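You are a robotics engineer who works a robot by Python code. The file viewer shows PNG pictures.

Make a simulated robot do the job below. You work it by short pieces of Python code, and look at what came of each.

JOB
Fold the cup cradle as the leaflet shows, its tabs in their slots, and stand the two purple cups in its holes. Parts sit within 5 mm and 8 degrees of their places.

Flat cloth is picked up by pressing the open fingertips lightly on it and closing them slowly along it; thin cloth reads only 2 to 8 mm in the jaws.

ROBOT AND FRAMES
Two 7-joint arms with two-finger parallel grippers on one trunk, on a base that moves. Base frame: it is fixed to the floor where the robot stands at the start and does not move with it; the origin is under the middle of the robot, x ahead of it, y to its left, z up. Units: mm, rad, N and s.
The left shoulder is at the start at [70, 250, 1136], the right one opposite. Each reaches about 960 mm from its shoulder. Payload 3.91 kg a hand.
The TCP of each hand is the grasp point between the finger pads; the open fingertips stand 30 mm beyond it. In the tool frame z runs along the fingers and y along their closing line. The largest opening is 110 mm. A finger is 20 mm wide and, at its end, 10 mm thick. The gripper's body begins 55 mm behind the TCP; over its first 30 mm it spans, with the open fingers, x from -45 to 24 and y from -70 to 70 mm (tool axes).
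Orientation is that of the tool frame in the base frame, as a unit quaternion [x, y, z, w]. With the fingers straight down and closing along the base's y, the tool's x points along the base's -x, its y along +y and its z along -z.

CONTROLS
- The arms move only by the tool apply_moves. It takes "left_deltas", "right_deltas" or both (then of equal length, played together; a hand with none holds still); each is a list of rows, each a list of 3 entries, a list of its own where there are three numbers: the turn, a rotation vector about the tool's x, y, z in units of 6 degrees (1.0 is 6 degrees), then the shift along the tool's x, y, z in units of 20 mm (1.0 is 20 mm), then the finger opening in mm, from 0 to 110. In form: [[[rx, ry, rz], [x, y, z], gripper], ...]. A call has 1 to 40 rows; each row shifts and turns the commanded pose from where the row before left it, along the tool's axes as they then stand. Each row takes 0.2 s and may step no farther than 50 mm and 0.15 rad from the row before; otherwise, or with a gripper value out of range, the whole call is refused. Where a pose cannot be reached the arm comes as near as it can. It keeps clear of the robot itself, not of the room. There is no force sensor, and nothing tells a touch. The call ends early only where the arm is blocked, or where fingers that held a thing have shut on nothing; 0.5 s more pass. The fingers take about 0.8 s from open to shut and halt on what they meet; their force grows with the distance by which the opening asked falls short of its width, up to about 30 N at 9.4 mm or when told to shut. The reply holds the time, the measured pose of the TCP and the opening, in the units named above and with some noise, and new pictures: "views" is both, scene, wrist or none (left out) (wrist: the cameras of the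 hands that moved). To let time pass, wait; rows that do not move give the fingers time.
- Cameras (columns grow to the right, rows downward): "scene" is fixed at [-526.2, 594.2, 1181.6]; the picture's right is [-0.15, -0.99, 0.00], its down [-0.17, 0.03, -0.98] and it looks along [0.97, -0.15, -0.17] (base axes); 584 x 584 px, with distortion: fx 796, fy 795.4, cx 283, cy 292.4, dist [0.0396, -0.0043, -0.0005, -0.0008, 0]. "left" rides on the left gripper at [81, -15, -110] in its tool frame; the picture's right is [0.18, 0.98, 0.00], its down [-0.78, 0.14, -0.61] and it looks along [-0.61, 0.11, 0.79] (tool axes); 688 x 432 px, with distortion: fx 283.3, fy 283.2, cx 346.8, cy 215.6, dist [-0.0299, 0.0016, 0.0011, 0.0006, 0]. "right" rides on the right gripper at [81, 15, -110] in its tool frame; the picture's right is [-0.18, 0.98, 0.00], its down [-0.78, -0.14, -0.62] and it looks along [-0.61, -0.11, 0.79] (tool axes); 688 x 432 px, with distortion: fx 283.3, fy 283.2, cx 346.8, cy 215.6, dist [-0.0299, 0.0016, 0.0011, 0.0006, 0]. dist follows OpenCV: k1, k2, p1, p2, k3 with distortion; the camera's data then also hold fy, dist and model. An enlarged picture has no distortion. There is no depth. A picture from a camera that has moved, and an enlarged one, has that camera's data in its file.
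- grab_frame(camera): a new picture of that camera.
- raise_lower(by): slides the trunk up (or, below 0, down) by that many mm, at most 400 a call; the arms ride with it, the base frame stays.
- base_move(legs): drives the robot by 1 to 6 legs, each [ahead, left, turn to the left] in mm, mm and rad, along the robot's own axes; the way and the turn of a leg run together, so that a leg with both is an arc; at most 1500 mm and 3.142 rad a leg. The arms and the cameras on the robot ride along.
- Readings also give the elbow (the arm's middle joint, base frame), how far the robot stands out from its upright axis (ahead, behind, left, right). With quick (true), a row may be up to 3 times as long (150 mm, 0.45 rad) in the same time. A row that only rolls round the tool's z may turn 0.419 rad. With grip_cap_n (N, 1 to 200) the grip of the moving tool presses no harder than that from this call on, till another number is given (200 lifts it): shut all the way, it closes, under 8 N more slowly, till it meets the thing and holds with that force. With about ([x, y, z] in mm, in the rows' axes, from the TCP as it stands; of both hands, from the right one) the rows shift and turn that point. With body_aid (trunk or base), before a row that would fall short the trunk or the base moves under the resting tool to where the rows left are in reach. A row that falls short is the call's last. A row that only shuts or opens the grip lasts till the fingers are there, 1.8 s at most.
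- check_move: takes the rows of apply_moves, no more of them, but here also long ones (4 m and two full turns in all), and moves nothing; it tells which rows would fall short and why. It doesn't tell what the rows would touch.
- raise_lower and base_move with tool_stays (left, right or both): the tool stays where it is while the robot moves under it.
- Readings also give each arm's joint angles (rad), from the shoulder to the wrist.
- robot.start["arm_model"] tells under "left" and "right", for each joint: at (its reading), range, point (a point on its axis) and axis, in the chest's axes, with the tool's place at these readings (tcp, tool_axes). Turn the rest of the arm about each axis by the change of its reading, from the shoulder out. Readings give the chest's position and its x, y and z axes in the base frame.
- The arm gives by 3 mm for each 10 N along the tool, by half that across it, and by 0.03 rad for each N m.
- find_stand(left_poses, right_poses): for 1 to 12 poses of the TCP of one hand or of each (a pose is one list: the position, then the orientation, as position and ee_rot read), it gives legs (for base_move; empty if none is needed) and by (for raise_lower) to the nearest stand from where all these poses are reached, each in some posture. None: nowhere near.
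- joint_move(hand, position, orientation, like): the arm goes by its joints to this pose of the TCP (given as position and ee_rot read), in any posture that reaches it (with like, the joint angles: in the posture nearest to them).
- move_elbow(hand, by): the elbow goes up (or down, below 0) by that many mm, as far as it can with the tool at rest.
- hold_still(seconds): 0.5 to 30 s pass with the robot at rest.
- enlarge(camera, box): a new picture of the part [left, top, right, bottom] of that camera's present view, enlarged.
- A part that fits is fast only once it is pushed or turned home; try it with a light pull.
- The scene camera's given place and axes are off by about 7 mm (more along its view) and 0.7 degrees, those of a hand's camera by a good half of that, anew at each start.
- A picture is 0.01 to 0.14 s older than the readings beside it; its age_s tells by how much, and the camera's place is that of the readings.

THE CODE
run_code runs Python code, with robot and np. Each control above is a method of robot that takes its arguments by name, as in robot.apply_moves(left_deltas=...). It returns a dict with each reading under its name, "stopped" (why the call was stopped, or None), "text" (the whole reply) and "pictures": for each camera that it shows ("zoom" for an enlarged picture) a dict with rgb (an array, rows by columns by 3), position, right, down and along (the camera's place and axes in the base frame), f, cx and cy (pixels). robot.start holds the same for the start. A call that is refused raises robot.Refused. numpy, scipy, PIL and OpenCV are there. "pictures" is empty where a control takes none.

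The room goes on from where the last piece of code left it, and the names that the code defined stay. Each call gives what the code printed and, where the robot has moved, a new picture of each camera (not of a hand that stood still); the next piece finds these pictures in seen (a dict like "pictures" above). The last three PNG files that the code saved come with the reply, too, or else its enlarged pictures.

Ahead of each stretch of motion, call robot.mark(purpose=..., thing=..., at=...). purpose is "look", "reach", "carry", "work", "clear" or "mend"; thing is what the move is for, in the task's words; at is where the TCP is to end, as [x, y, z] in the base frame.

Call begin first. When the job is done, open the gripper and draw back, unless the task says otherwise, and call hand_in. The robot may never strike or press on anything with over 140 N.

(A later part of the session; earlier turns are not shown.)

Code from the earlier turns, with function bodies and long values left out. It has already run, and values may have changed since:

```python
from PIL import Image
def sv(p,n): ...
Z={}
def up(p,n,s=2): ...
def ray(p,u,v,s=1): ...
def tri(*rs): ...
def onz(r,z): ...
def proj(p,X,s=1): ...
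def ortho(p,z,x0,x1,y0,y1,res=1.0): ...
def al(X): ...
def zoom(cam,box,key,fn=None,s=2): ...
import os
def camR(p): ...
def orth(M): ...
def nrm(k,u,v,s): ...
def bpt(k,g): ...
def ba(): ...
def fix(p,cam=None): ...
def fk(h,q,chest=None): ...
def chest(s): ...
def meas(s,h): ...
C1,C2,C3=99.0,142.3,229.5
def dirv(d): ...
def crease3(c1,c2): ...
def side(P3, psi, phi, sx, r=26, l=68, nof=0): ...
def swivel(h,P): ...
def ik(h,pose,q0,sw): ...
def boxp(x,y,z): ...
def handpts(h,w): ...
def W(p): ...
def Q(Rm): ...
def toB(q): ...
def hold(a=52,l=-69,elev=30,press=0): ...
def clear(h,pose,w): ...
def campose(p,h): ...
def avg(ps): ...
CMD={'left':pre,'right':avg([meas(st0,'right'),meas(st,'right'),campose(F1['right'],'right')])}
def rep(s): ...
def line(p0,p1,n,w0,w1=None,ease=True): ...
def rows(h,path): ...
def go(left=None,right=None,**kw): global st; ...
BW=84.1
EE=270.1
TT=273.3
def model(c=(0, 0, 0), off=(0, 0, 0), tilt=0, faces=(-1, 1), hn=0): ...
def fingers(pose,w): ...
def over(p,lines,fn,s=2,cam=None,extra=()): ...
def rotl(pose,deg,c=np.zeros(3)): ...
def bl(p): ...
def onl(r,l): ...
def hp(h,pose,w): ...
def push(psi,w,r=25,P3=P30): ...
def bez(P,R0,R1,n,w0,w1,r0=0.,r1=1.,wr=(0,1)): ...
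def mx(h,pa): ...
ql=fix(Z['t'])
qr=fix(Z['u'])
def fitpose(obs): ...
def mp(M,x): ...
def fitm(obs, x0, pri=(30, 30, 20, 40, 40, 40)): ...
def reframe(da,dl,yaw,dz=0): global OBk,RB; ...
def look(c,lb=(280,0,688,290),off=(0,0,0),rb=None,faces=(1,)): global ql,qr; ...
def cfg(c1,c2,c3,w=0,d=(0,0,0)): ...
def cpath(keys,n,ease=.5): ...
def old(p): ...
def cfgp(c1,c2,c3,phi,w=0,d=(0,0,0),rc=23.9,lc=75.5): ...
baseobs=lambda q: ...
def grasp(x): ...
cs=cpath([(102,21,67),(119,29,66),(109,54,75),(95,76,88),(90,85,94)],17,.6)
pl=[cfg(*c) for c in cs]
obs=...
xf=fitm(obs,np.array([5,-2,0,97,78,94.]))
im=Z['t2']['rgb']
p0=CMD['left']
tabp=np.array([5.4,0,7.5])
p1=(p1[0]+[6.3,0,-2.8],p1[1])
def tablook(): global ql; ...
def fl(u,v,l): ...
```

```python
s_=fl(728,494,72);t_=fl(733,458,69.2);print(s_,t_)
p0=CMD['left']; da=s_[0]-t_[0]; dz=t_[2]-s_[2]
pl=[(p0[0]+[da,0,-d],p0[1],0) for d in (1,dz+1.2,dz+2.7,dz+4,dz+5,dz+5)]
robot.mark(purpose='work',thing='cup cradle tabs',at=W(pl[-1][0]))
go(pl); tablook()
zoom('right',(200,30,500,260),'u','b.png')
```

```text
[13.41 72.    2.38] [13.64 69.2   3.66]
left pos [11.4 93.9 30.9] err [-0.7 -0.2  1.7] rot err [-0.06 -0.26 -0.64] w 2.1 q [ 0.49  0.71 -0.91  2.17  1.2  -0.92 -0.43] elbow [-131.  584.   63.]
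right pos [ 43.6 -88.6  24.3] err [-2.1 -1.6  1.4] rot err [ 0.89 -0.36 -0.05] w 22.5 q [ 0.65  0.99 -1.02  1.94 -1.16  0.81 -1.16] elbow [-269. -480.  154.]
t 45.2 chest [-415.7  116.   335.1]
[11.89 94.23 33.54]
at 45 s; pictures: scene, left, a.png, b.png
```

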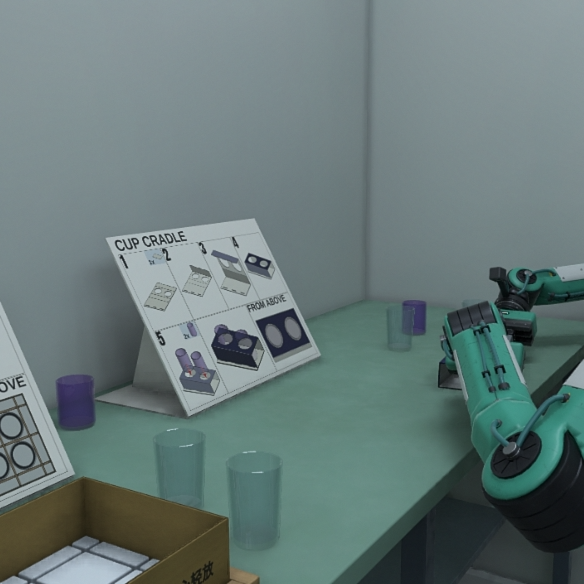

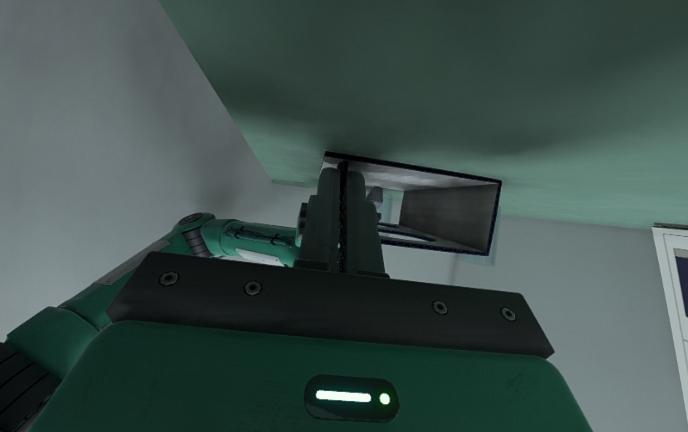

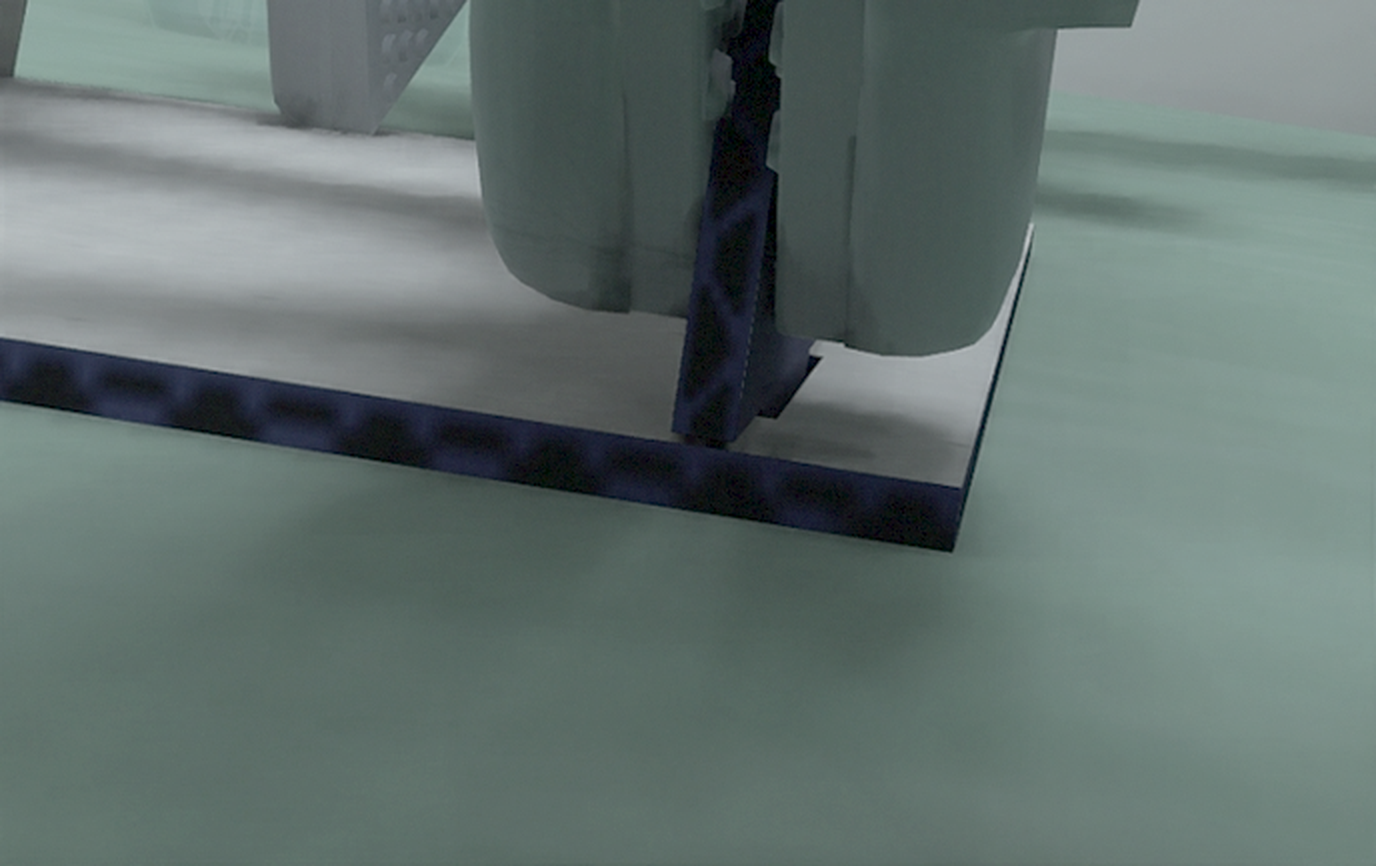

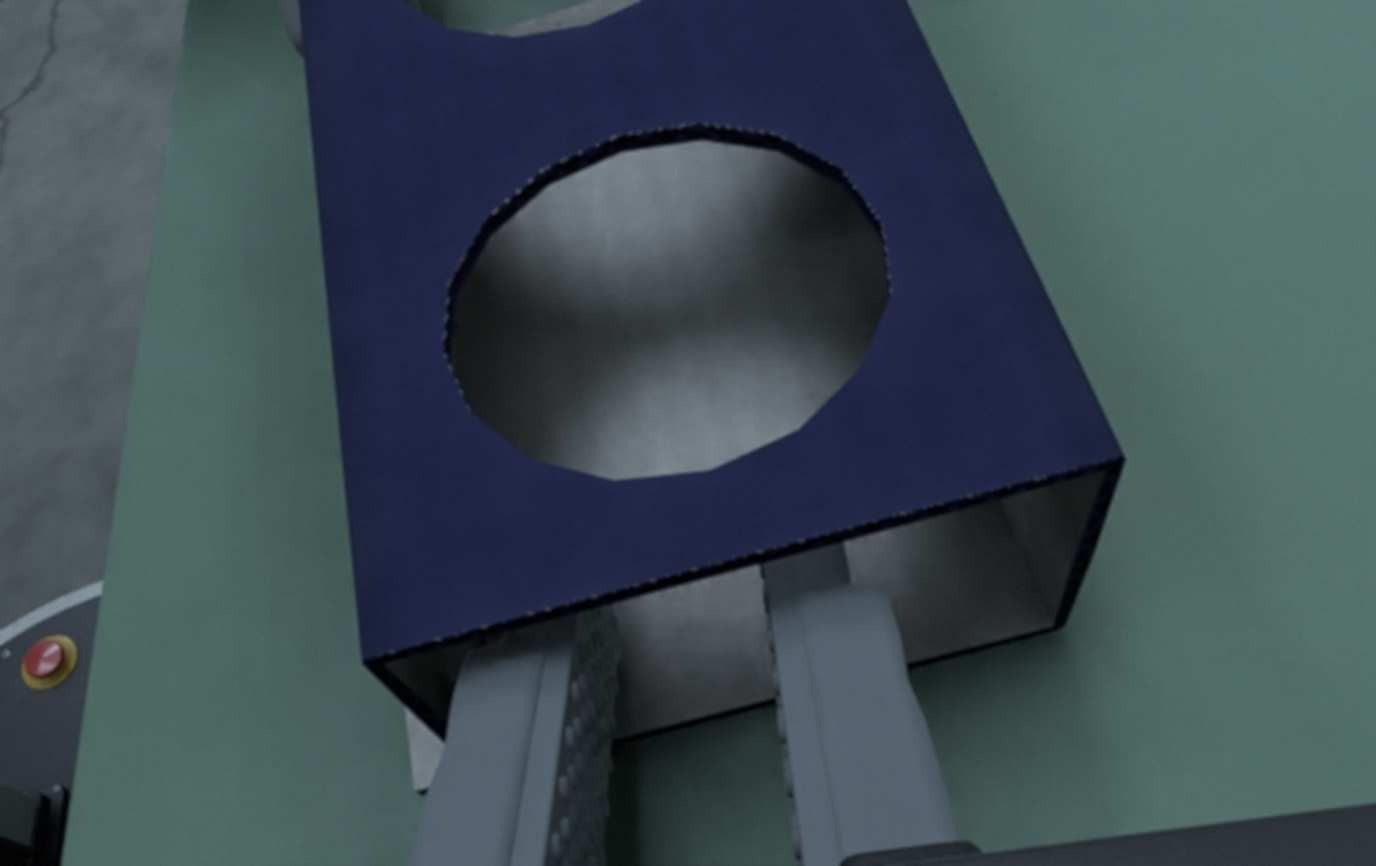

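```python
p0=CMD['left']; HOME=(p0[0]+[0,0,2.3],p0[1])
pl=[(p0[0]+[0,0,d],p0[1],0) for d in (2,3.5,4.6)]
robot.mark(purpose='work',thing='cup cradle tabs',at=W(pl[-1][0]))
go(pl,grip_cap_n=4); tablook()
```

```text
left pos [11.9 93.6 33.1] err [-0.2 -0.5 -0.7] rot err [ 0.04  0.1  -0.26] w 2.7 q [ 0.49  0.71 -0.91  2.18  1.2  -0.92 -0.42] elbow [-131.  584.   63.]
right pos [ 43.9 -88.6  24.3] err [-1.8 -1.7  1.4] rot err [ 0.99 -0.33 -0.03] w 22.6 q [ 0.65  0.99 -1.02  1.94 -1.16  0.81 -1.16] elbow [-269. -480.  154.]
t 46.1 chest [-415.   115.2  335.8]
[13.35 93.9  33.91]
at 46 s; pictures: scene, a.png
```

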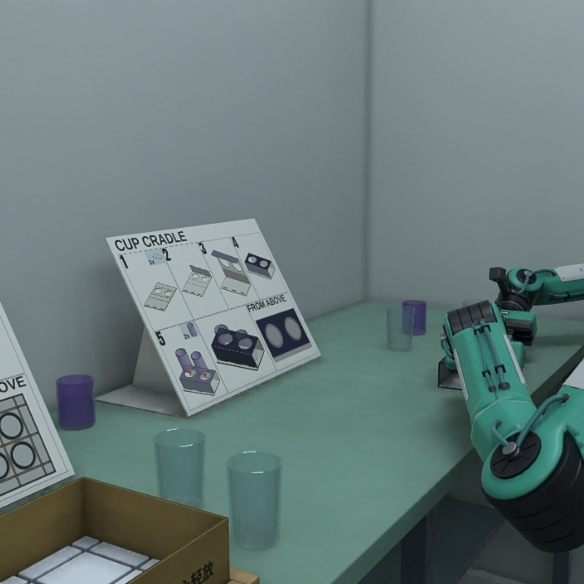

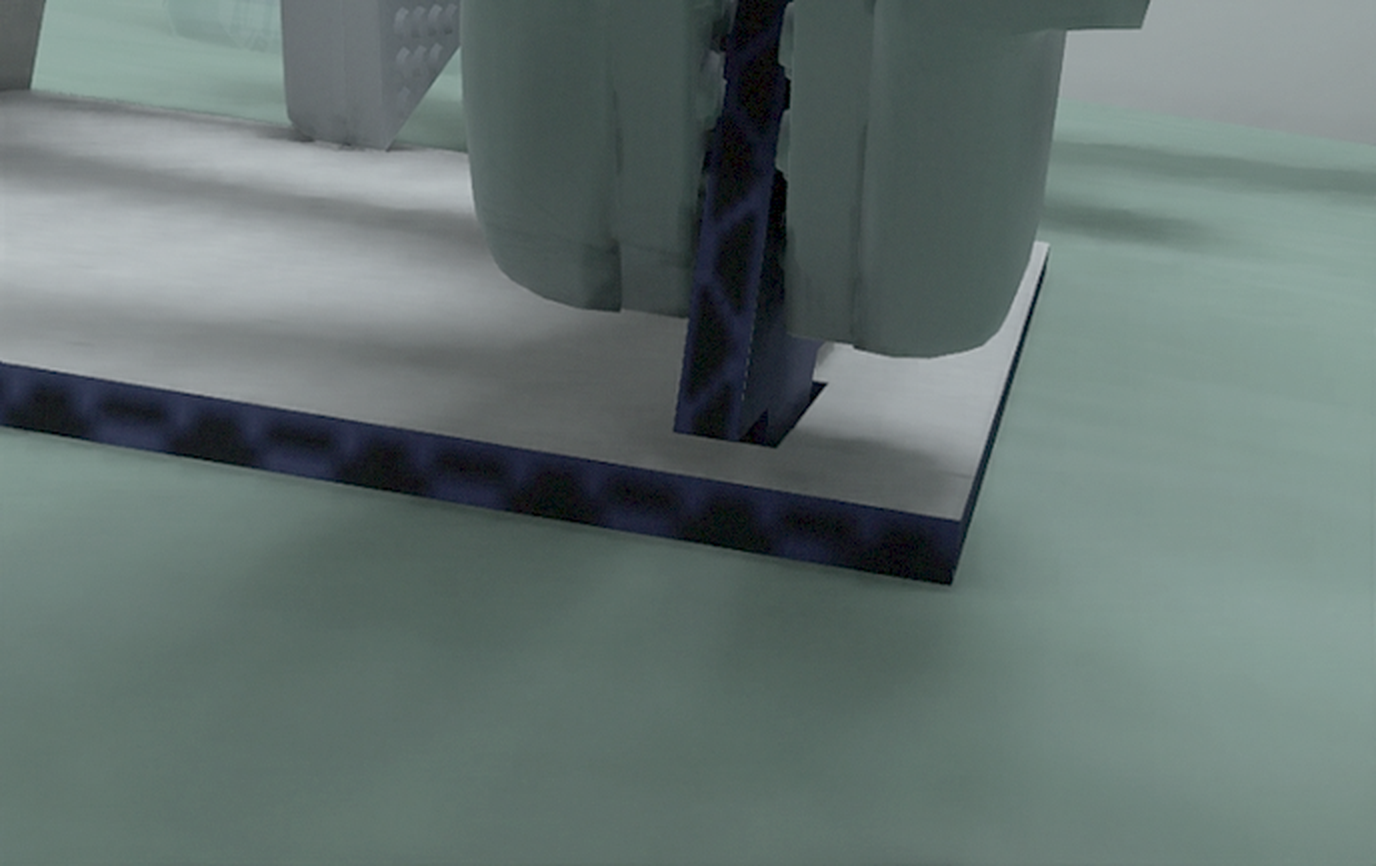

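```python
p0=CMD['left']
pl=[(p0[0]+[0,0,d],p0[1],0) for d in (1.2,2.5)]
robot.mark(purpose='work',thing='cup cradle tabs',at=W(pl[-1][0]))
go(pl); tablook()
zoom('scene',[420,330,500,410],'s','c.png')
```

```text
left pos [10.1 93.4 35.9] err [-2.  -0.7 -0.4] rot err [ 0.04  0.1  -0.26] w 2.7 q [ 0.49  0.71 -0.91  2.19  1.19 -0.93 -0.41] elbow [-131.  585.   66.]
right pos [ 43.9 -88.6  24.3] err [-1.7 -1.6  1.4] rot err [ 0.91 -0.45 -0.1 ] w 22.5 q [ 0.65  0.99 -1.02  1.94 -1.16  0.81 -1.16] elbow [-269. -480.  154.]
t 46.7 chest [-414.9  115.3  335.9]
[11.52 93.64 36.08]
at 47 s; pictures: scene, a.png, c.png
```

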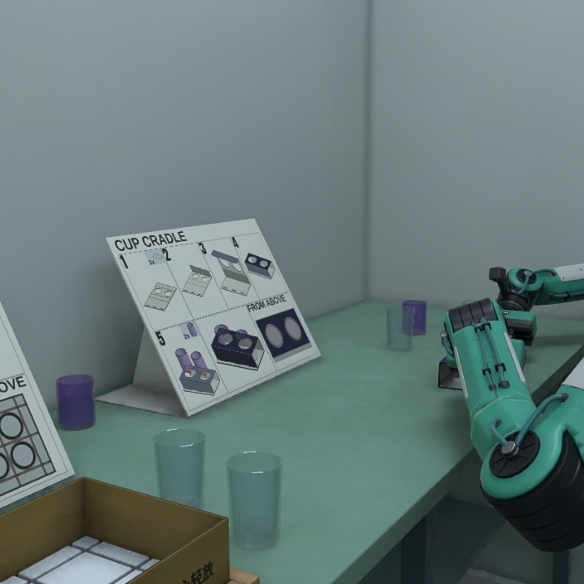

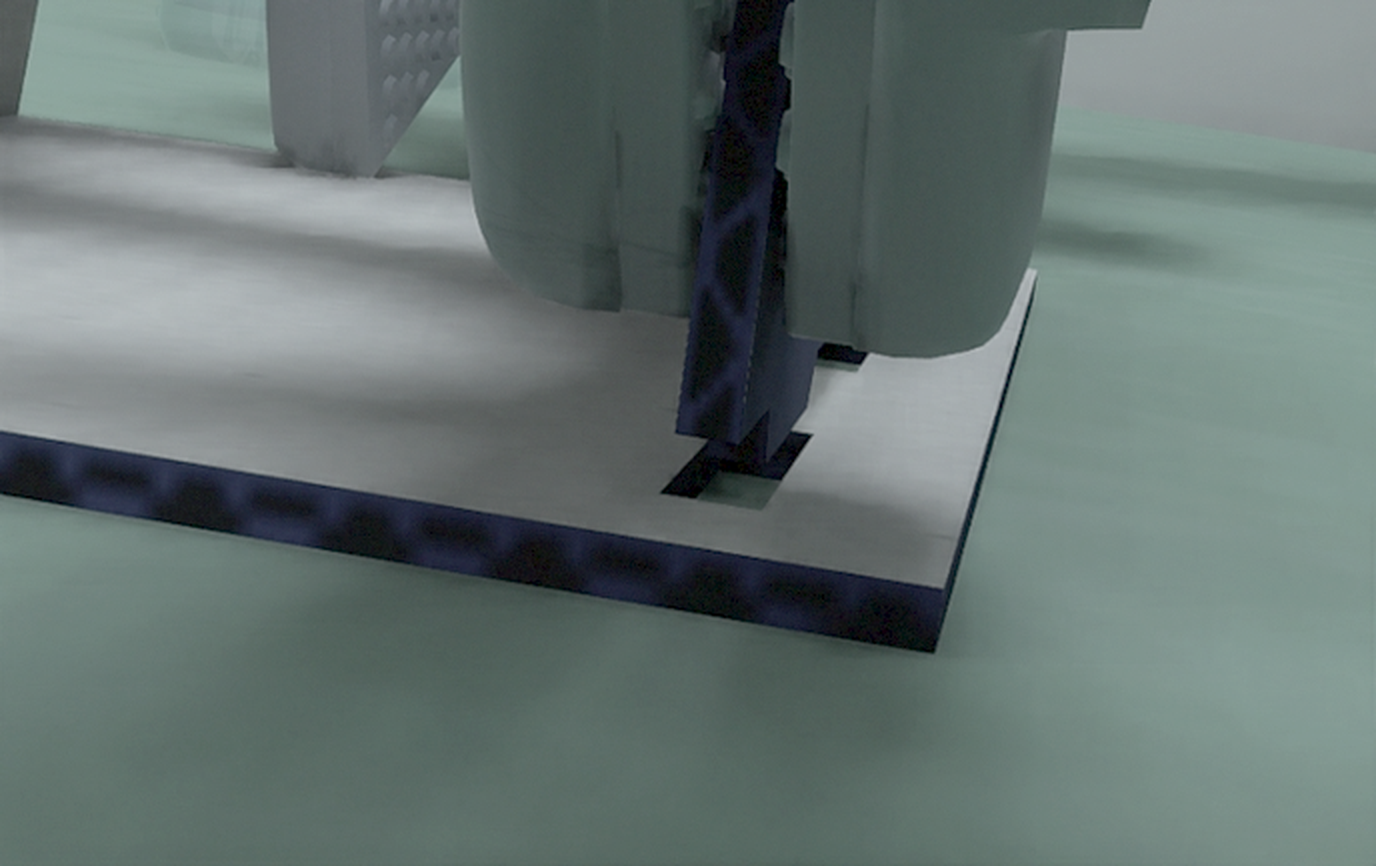

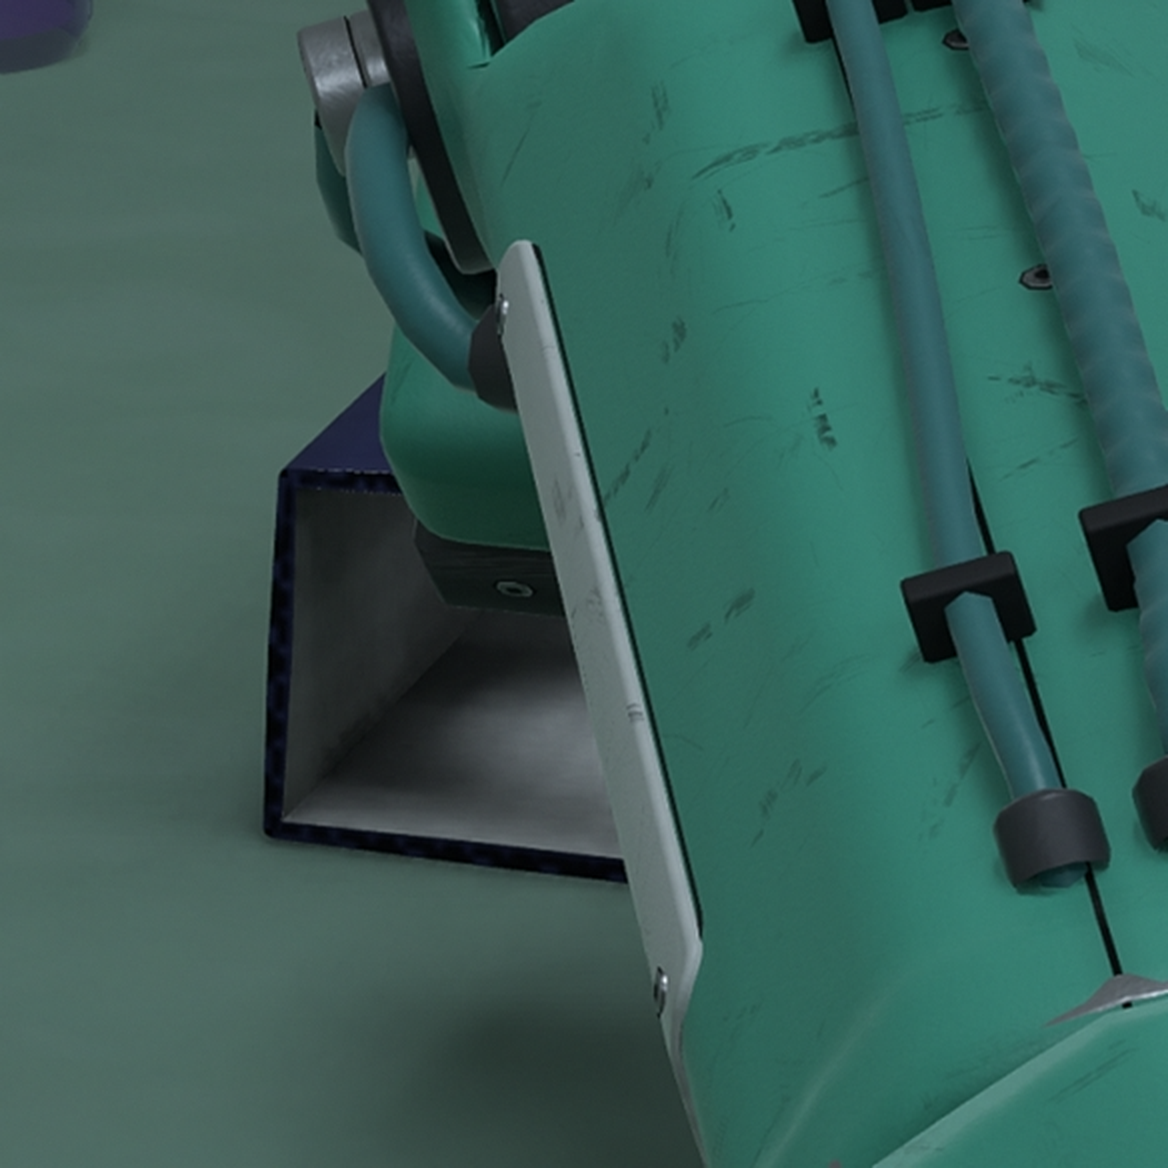

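```python
s_=fl(712,502,72);t_=fl(738,459,69.2);print(s_,t_)
p0=CMD['left']; da=s_[0]-t_[0]; dz=t_[2]-s_[2]
pl=[(p0[0]+[da*.8,0,-d],p0[1],0) for d in (0.3,dz+.5,dz+2.7,dz+5,dz+7,dz+8.5,dz+8.5,dz+8.5)]
robot.mark(purpose='work',thing='cup cradle tabs',at=W(pl[-1][0]))
go(pl,grip_cap_n=200); tablook()
```

```text
[11.91 72.    2.29] [11.22 69.2   4.05]
left pos [13.7 93.1 31.6] err [ 1.  -1.   5.6] rot err [ 0.08 -0.53 -0.21] w 2.0 q [ 0.49  0.71 -0.91  2.17  1.19 -0.91 -0.43] elbow [-130.  583.   64.]
right pos [ 43.5 -88.5  24.3] err [-2.1 -1.5  1.4] rot err [ 0.91 -0.45 -0.1 ] w 22.5 q [ 0.65  0.99 -1.02  1.94 -1.16  0.81 -1.16] elbow [-267. -478.  154.]
t 48.3 chest [-416.9  115.7  334.2]
[11.7  94.43 31.32]
at 48 s; pictures: scene, left, a.png
```

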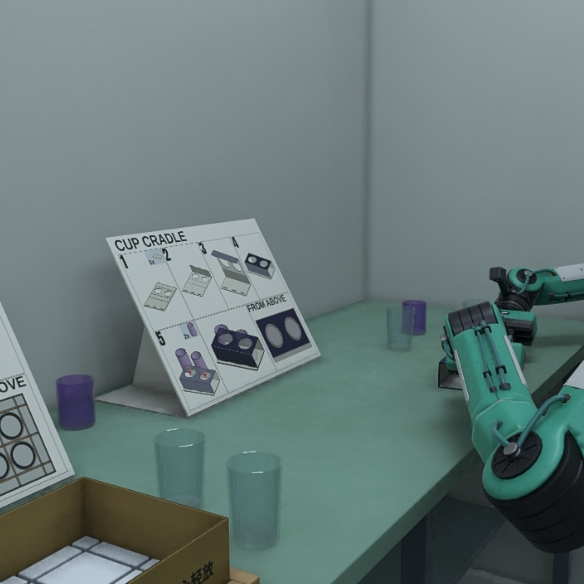

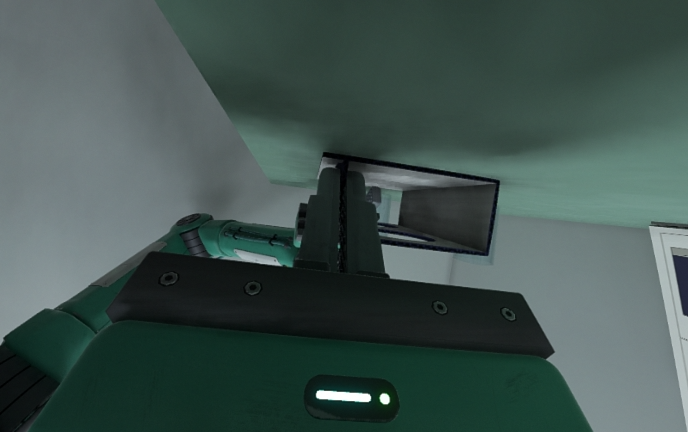

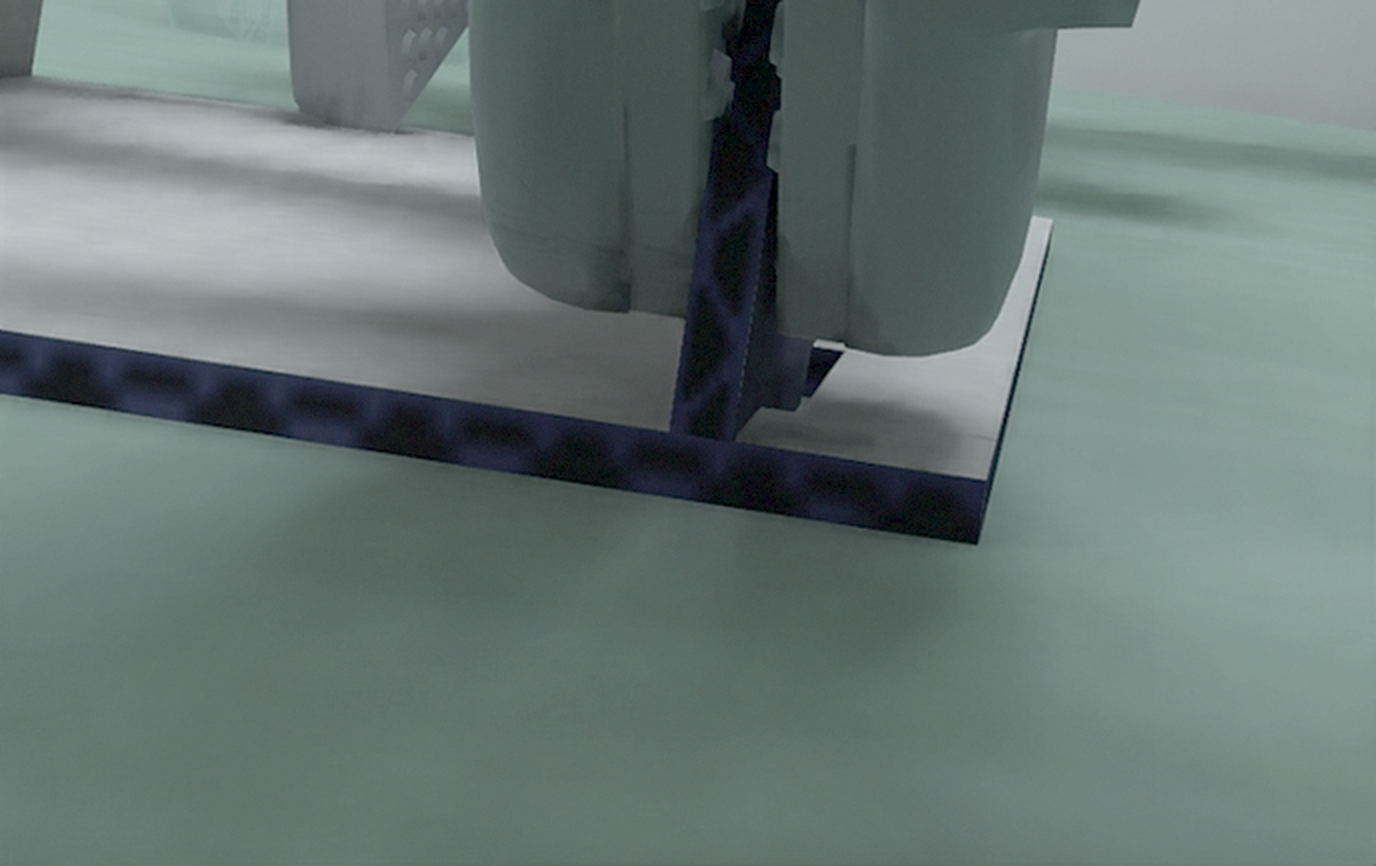

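```python
p0=CMD['left']
pl=[(p0[0]+[0,0,d],p0[1],w) for d,w in ((2.5,0),(4.8,0),(4.8,16))]
robot.mark(purpose='work',thing='cup cradle tabs',at=W(pl[-1][0]))
go(pl); tablook()
look((90,90,90),(290,120,530,270),rb=(200,30,500,260)); os.rename('a.png','c.png'); tablook()
```

```text
left pos [15.  92.4 32. ] err [ 2.3 -1.7  1.2] rot err [-0.2   0.03 -0.01] w 16.1 q [ 0.49  0.7  -0.91  2.17  1.19 -0.92 -0.42] elbow [-131.  582.   65.]
right pos [ 44.1 -88.6  24.3] err [-1.6 -1.6  1.4] rot err [ 0.99 -0.33 -0.03] w 22.6 q [ 0.65  0.99 -1.02  1.94 -1.16  0.81 -1.16] elbow [-270. -481.  155.]
t 49.4 chest [-415.3  115.6  334.8]
[14.71 92.72 32.59]
cam poses [14.71 92.72 32.59] [ 44.92 -88.49  24.88]
[14.71 92.72 32.59]
at 49 s; pictures: scene, left, c.png, b.png, a.png
```

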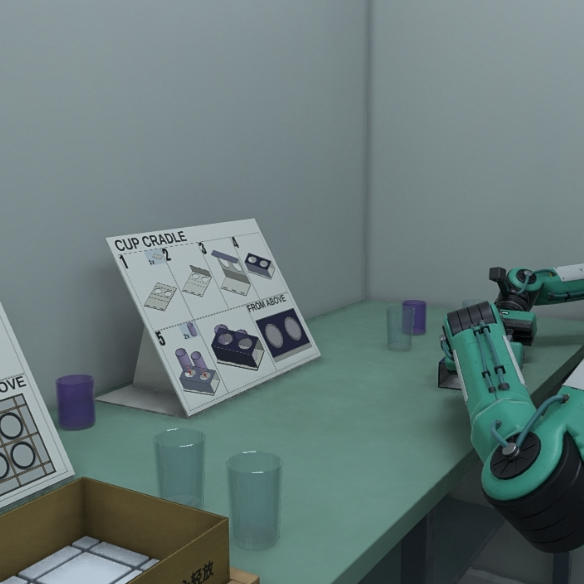

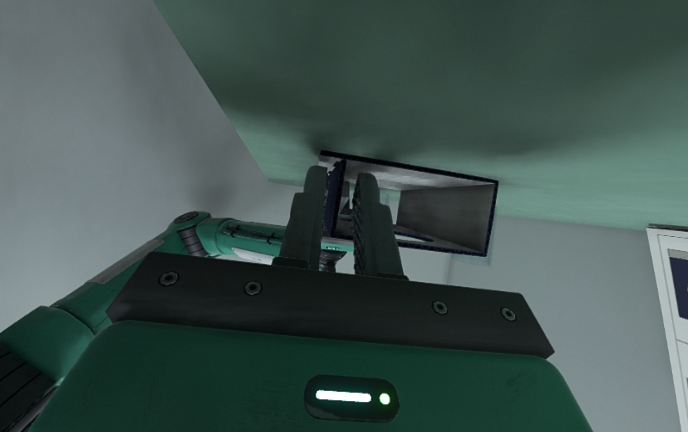

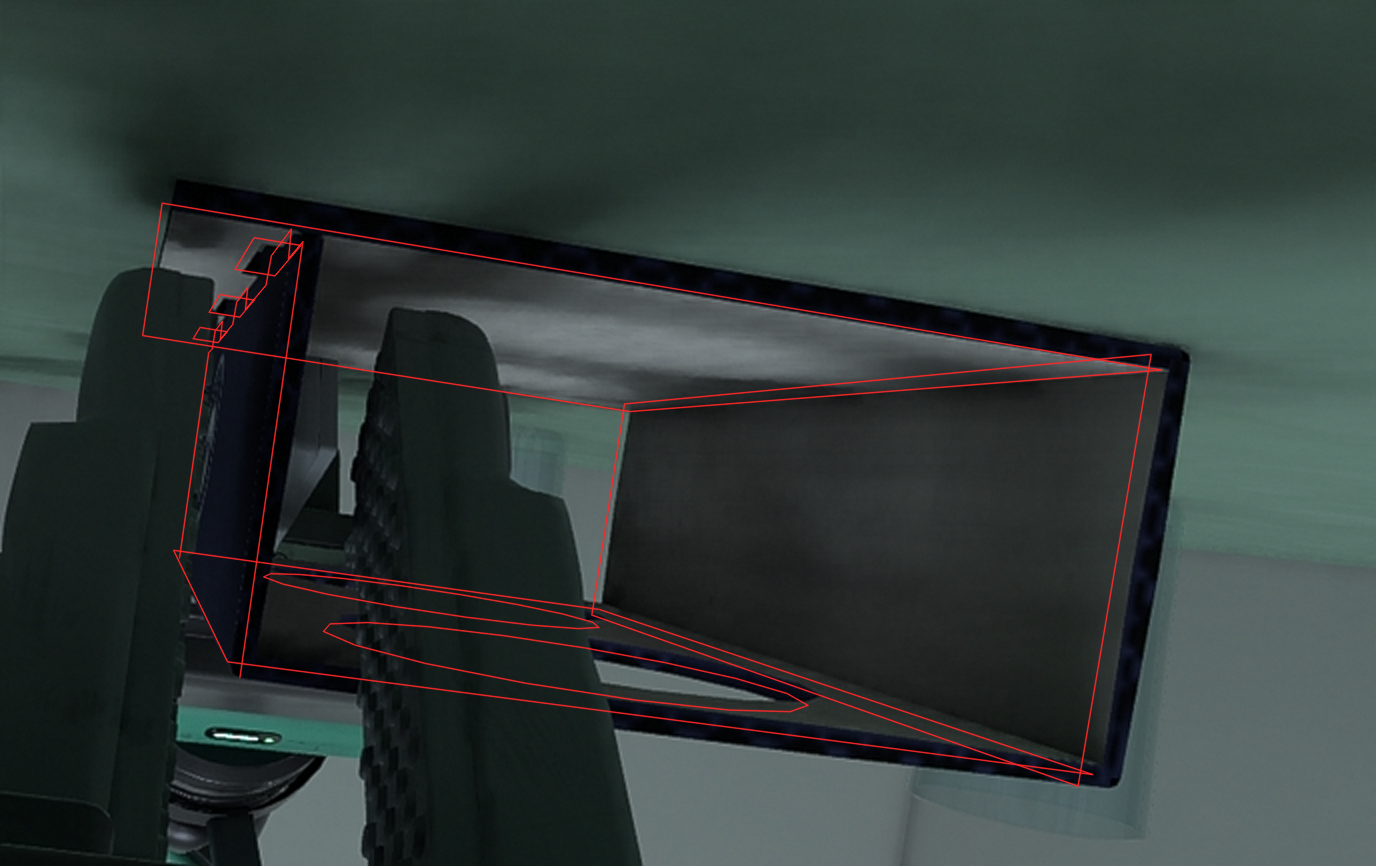

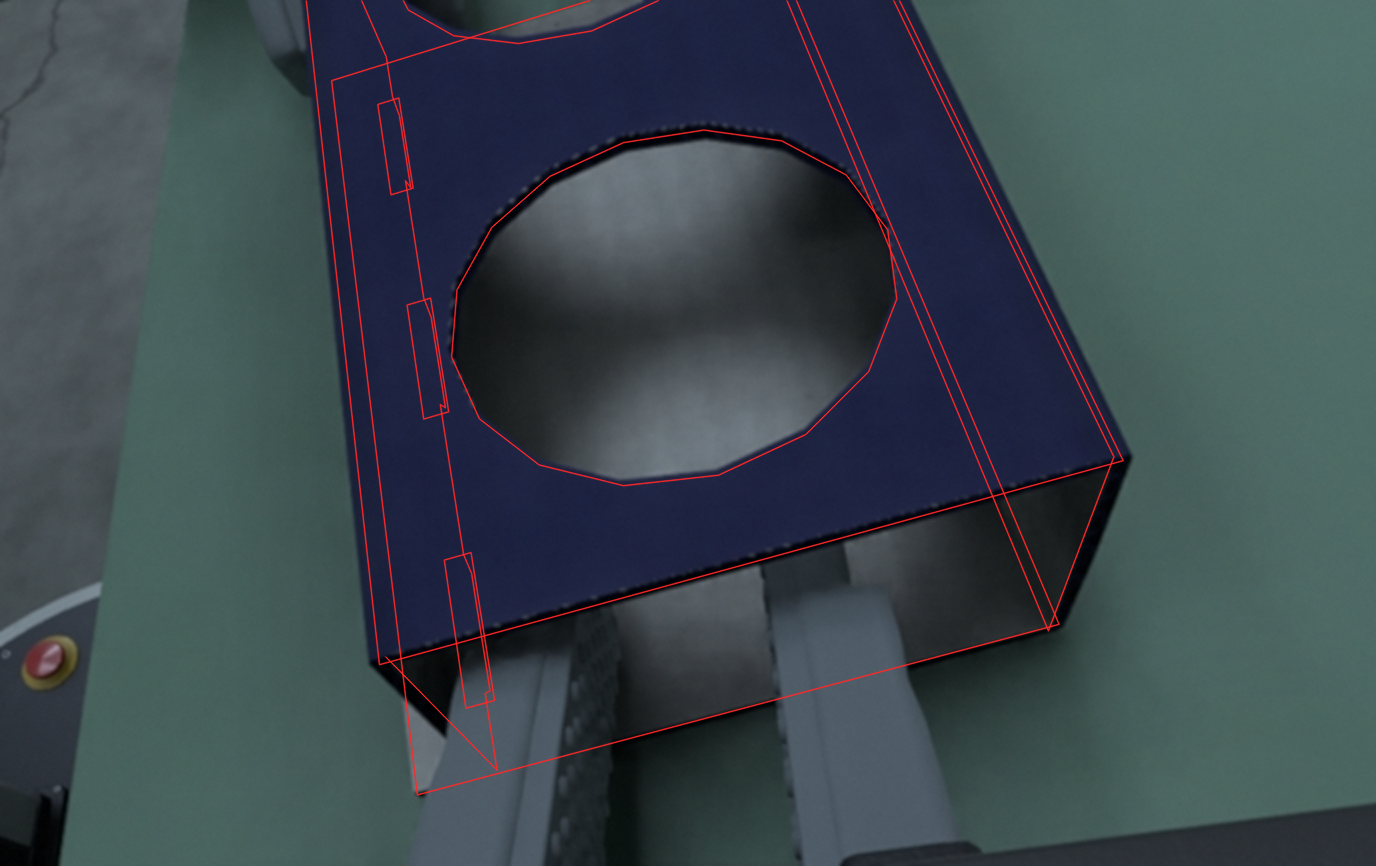

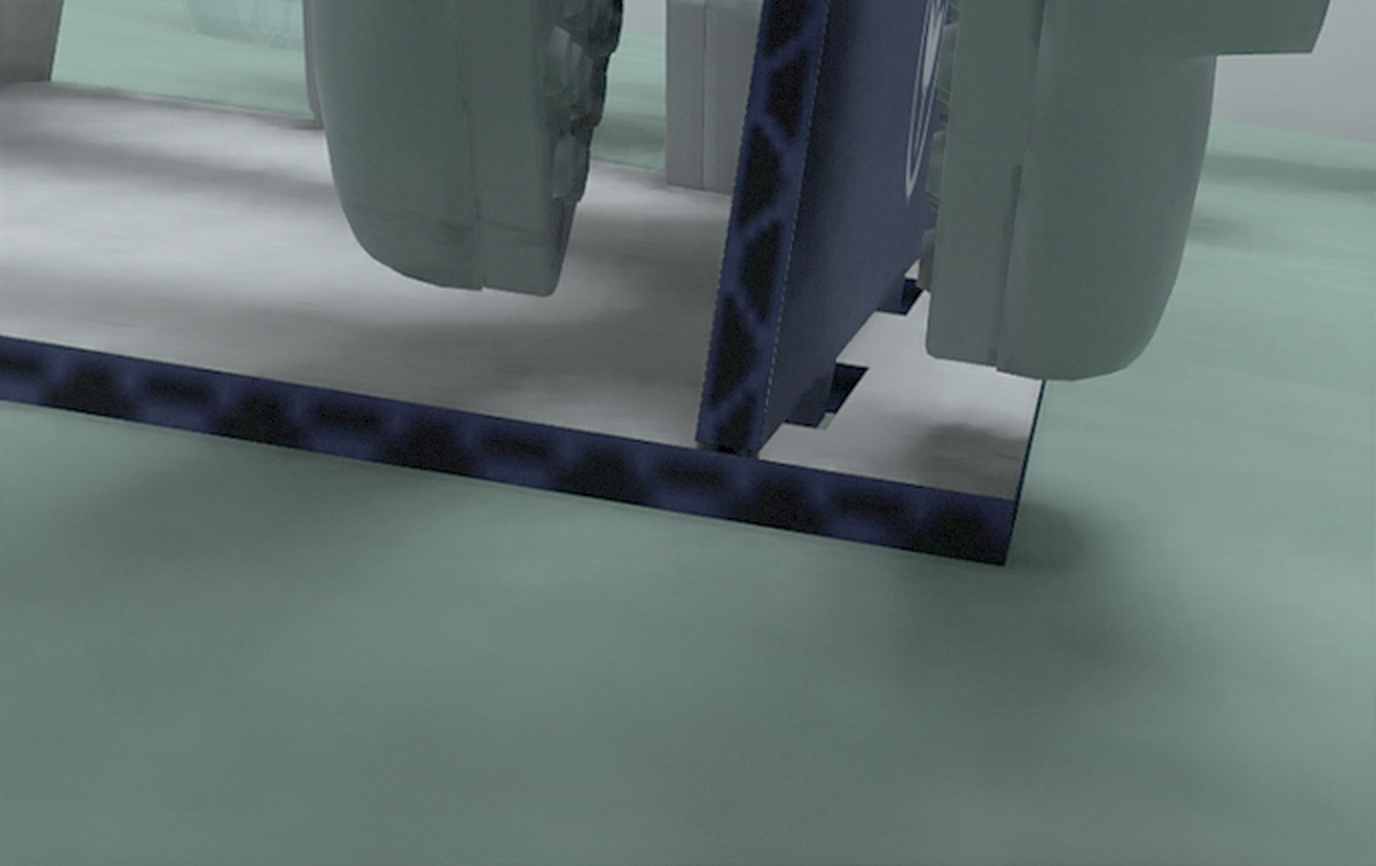

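```python
p0=CMD['left']
robot.mark(purpose='work',thing='cup cradle tabs',at=W(p0[0]+[-1.1,0,2.6]))
pl=[(p0[0]+[-1.1,0,d],p0[1],w) for d,w in ((0,16),(0,0),(1.3,0),(2.6,0))]
go(pl,grip_cap_n=4); tablook()
```

```text
left pos [11.5 92.1 31.9] err [-0.1 -2.  -1.5] rot err [0.1  0.45 0.09] w 3.0 q [ 0.49  0.71 -0.91  2.18  1.19 -0.92 -0.4 ] elbow [-130.  583.   60.]
right pos [ 43.9 -88.7  24.3] err [-1.8 -1.8  1.4] rot err [ 0.99 -0.33 -0.03] w 22.6 q [ 0.65  0.99 -1.02  1.94 -1.16  0.81 -1.16] elbow [-270. -481.  155.]
t 51.2 chest [-415.3  115.3  334.9]
[12.59 93.69 35.46]
at 51 s; pictures: scene, left, a.png
```

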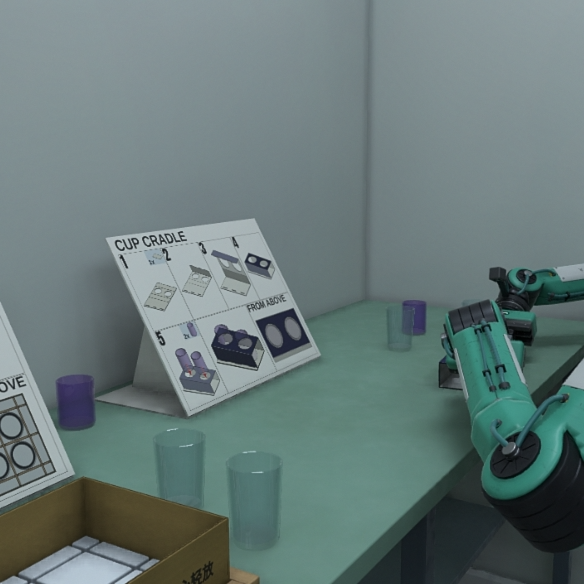

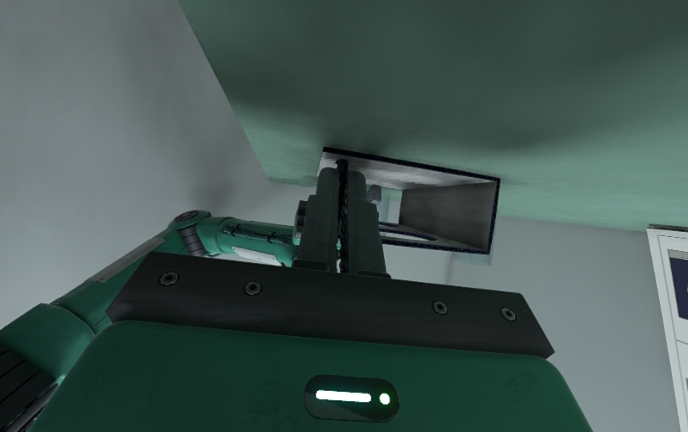

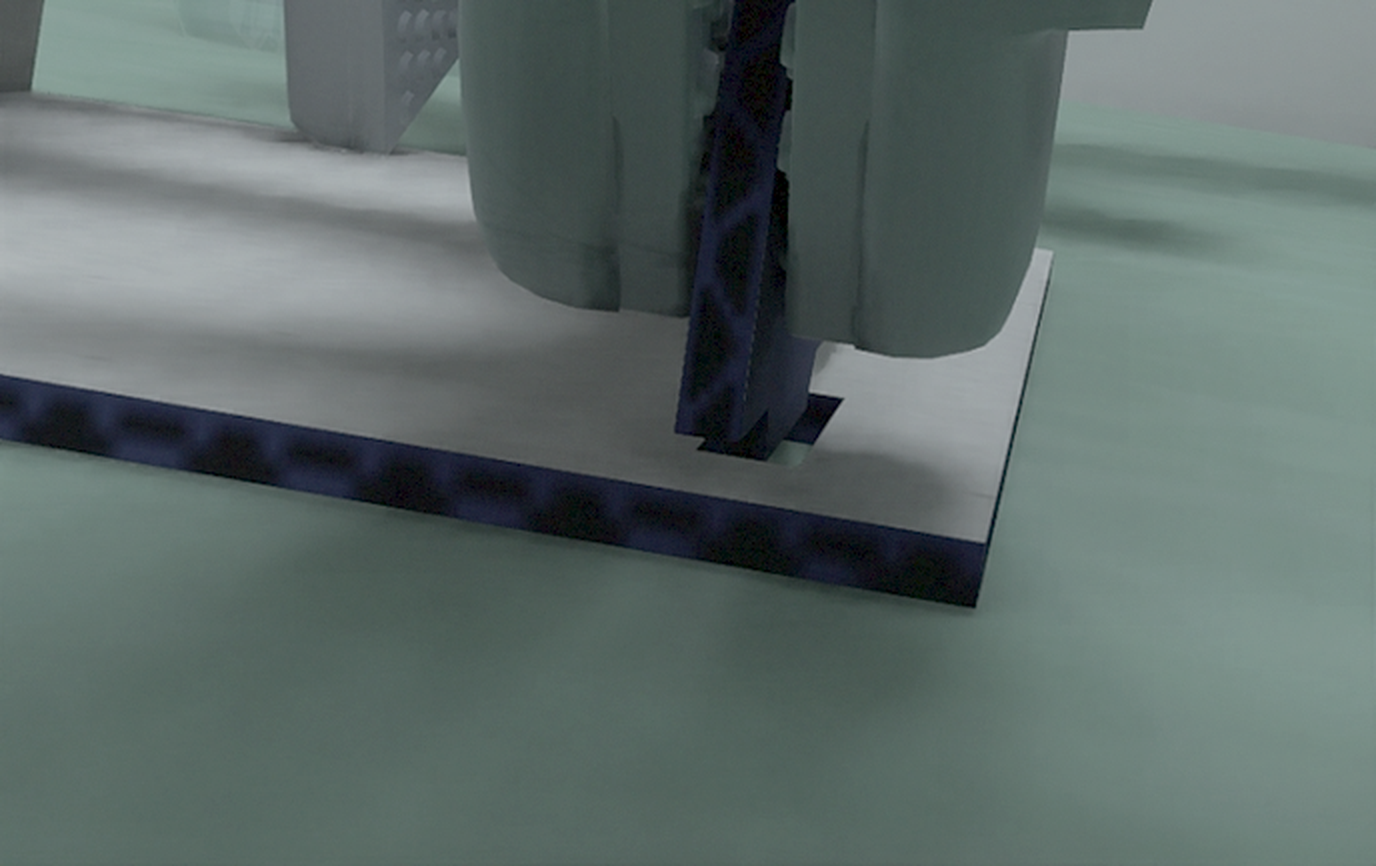

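```python
p0=CMD['left']
robot.mark(purpose='work',thing='cup cradle tabs',at=W(p0[0]+[-.6,0,13]))
pl=[(p0[0]+[-.6*d/13,0,d],p0[1],0) for d in (3,8,13)]
go(pl); tablook(); os.rename('a.png','b.png')
go([pl[-1]]*3,grip_cap_n=1); tablook()
```

```text
left pos [11.3 92.6 46.6] err [ 0.3 -1.5  0.2] rot err [0.03 0.32 0.16] w 3.0 q [ 0.51  0.71 -0.9   2.2   1.19 -0.94 -0.38] elbow [-126.  586.   70.]
right pos [ 43.8 -88.8  24.3] err [-1.8 -1.8  1.4] rot err [ 0.99 -0.33 -0.03] w 22.6 q [ 0.65  0.99 -1.02  1.94 -1.16  0.81 -1.16] elbow [-270. -481.  155.]
t 52.3 chest [-415.4  115.3  334.9]
[11.24 92.54 47.85]
left pos [10.9 92.6 46.6] err [-0.1 -1.5  0.2] rot err [ 0.11  0.23 -0.32] w 2.8 q [ 0.51  0.71 -0.9   2.2   1.19 -0.94 -0.38] elbow [-126.  583.   67.]
right pos [ 43.9 -88.7  24.3] err [-1.8 -1.8  1.4] rot err [ 0.99 -0.33 -0.03] w 22.6 q [ 0.65  0.99 -1.02  1.94 -1.16  0.81 -1.16] elbow [-270. -481.  155.]
t 52.9 chest [-415.4  115.4  334.9]
[11.51 93.28 48.57]
at 53 s; pictures: scene, left, b.png, a.png
```

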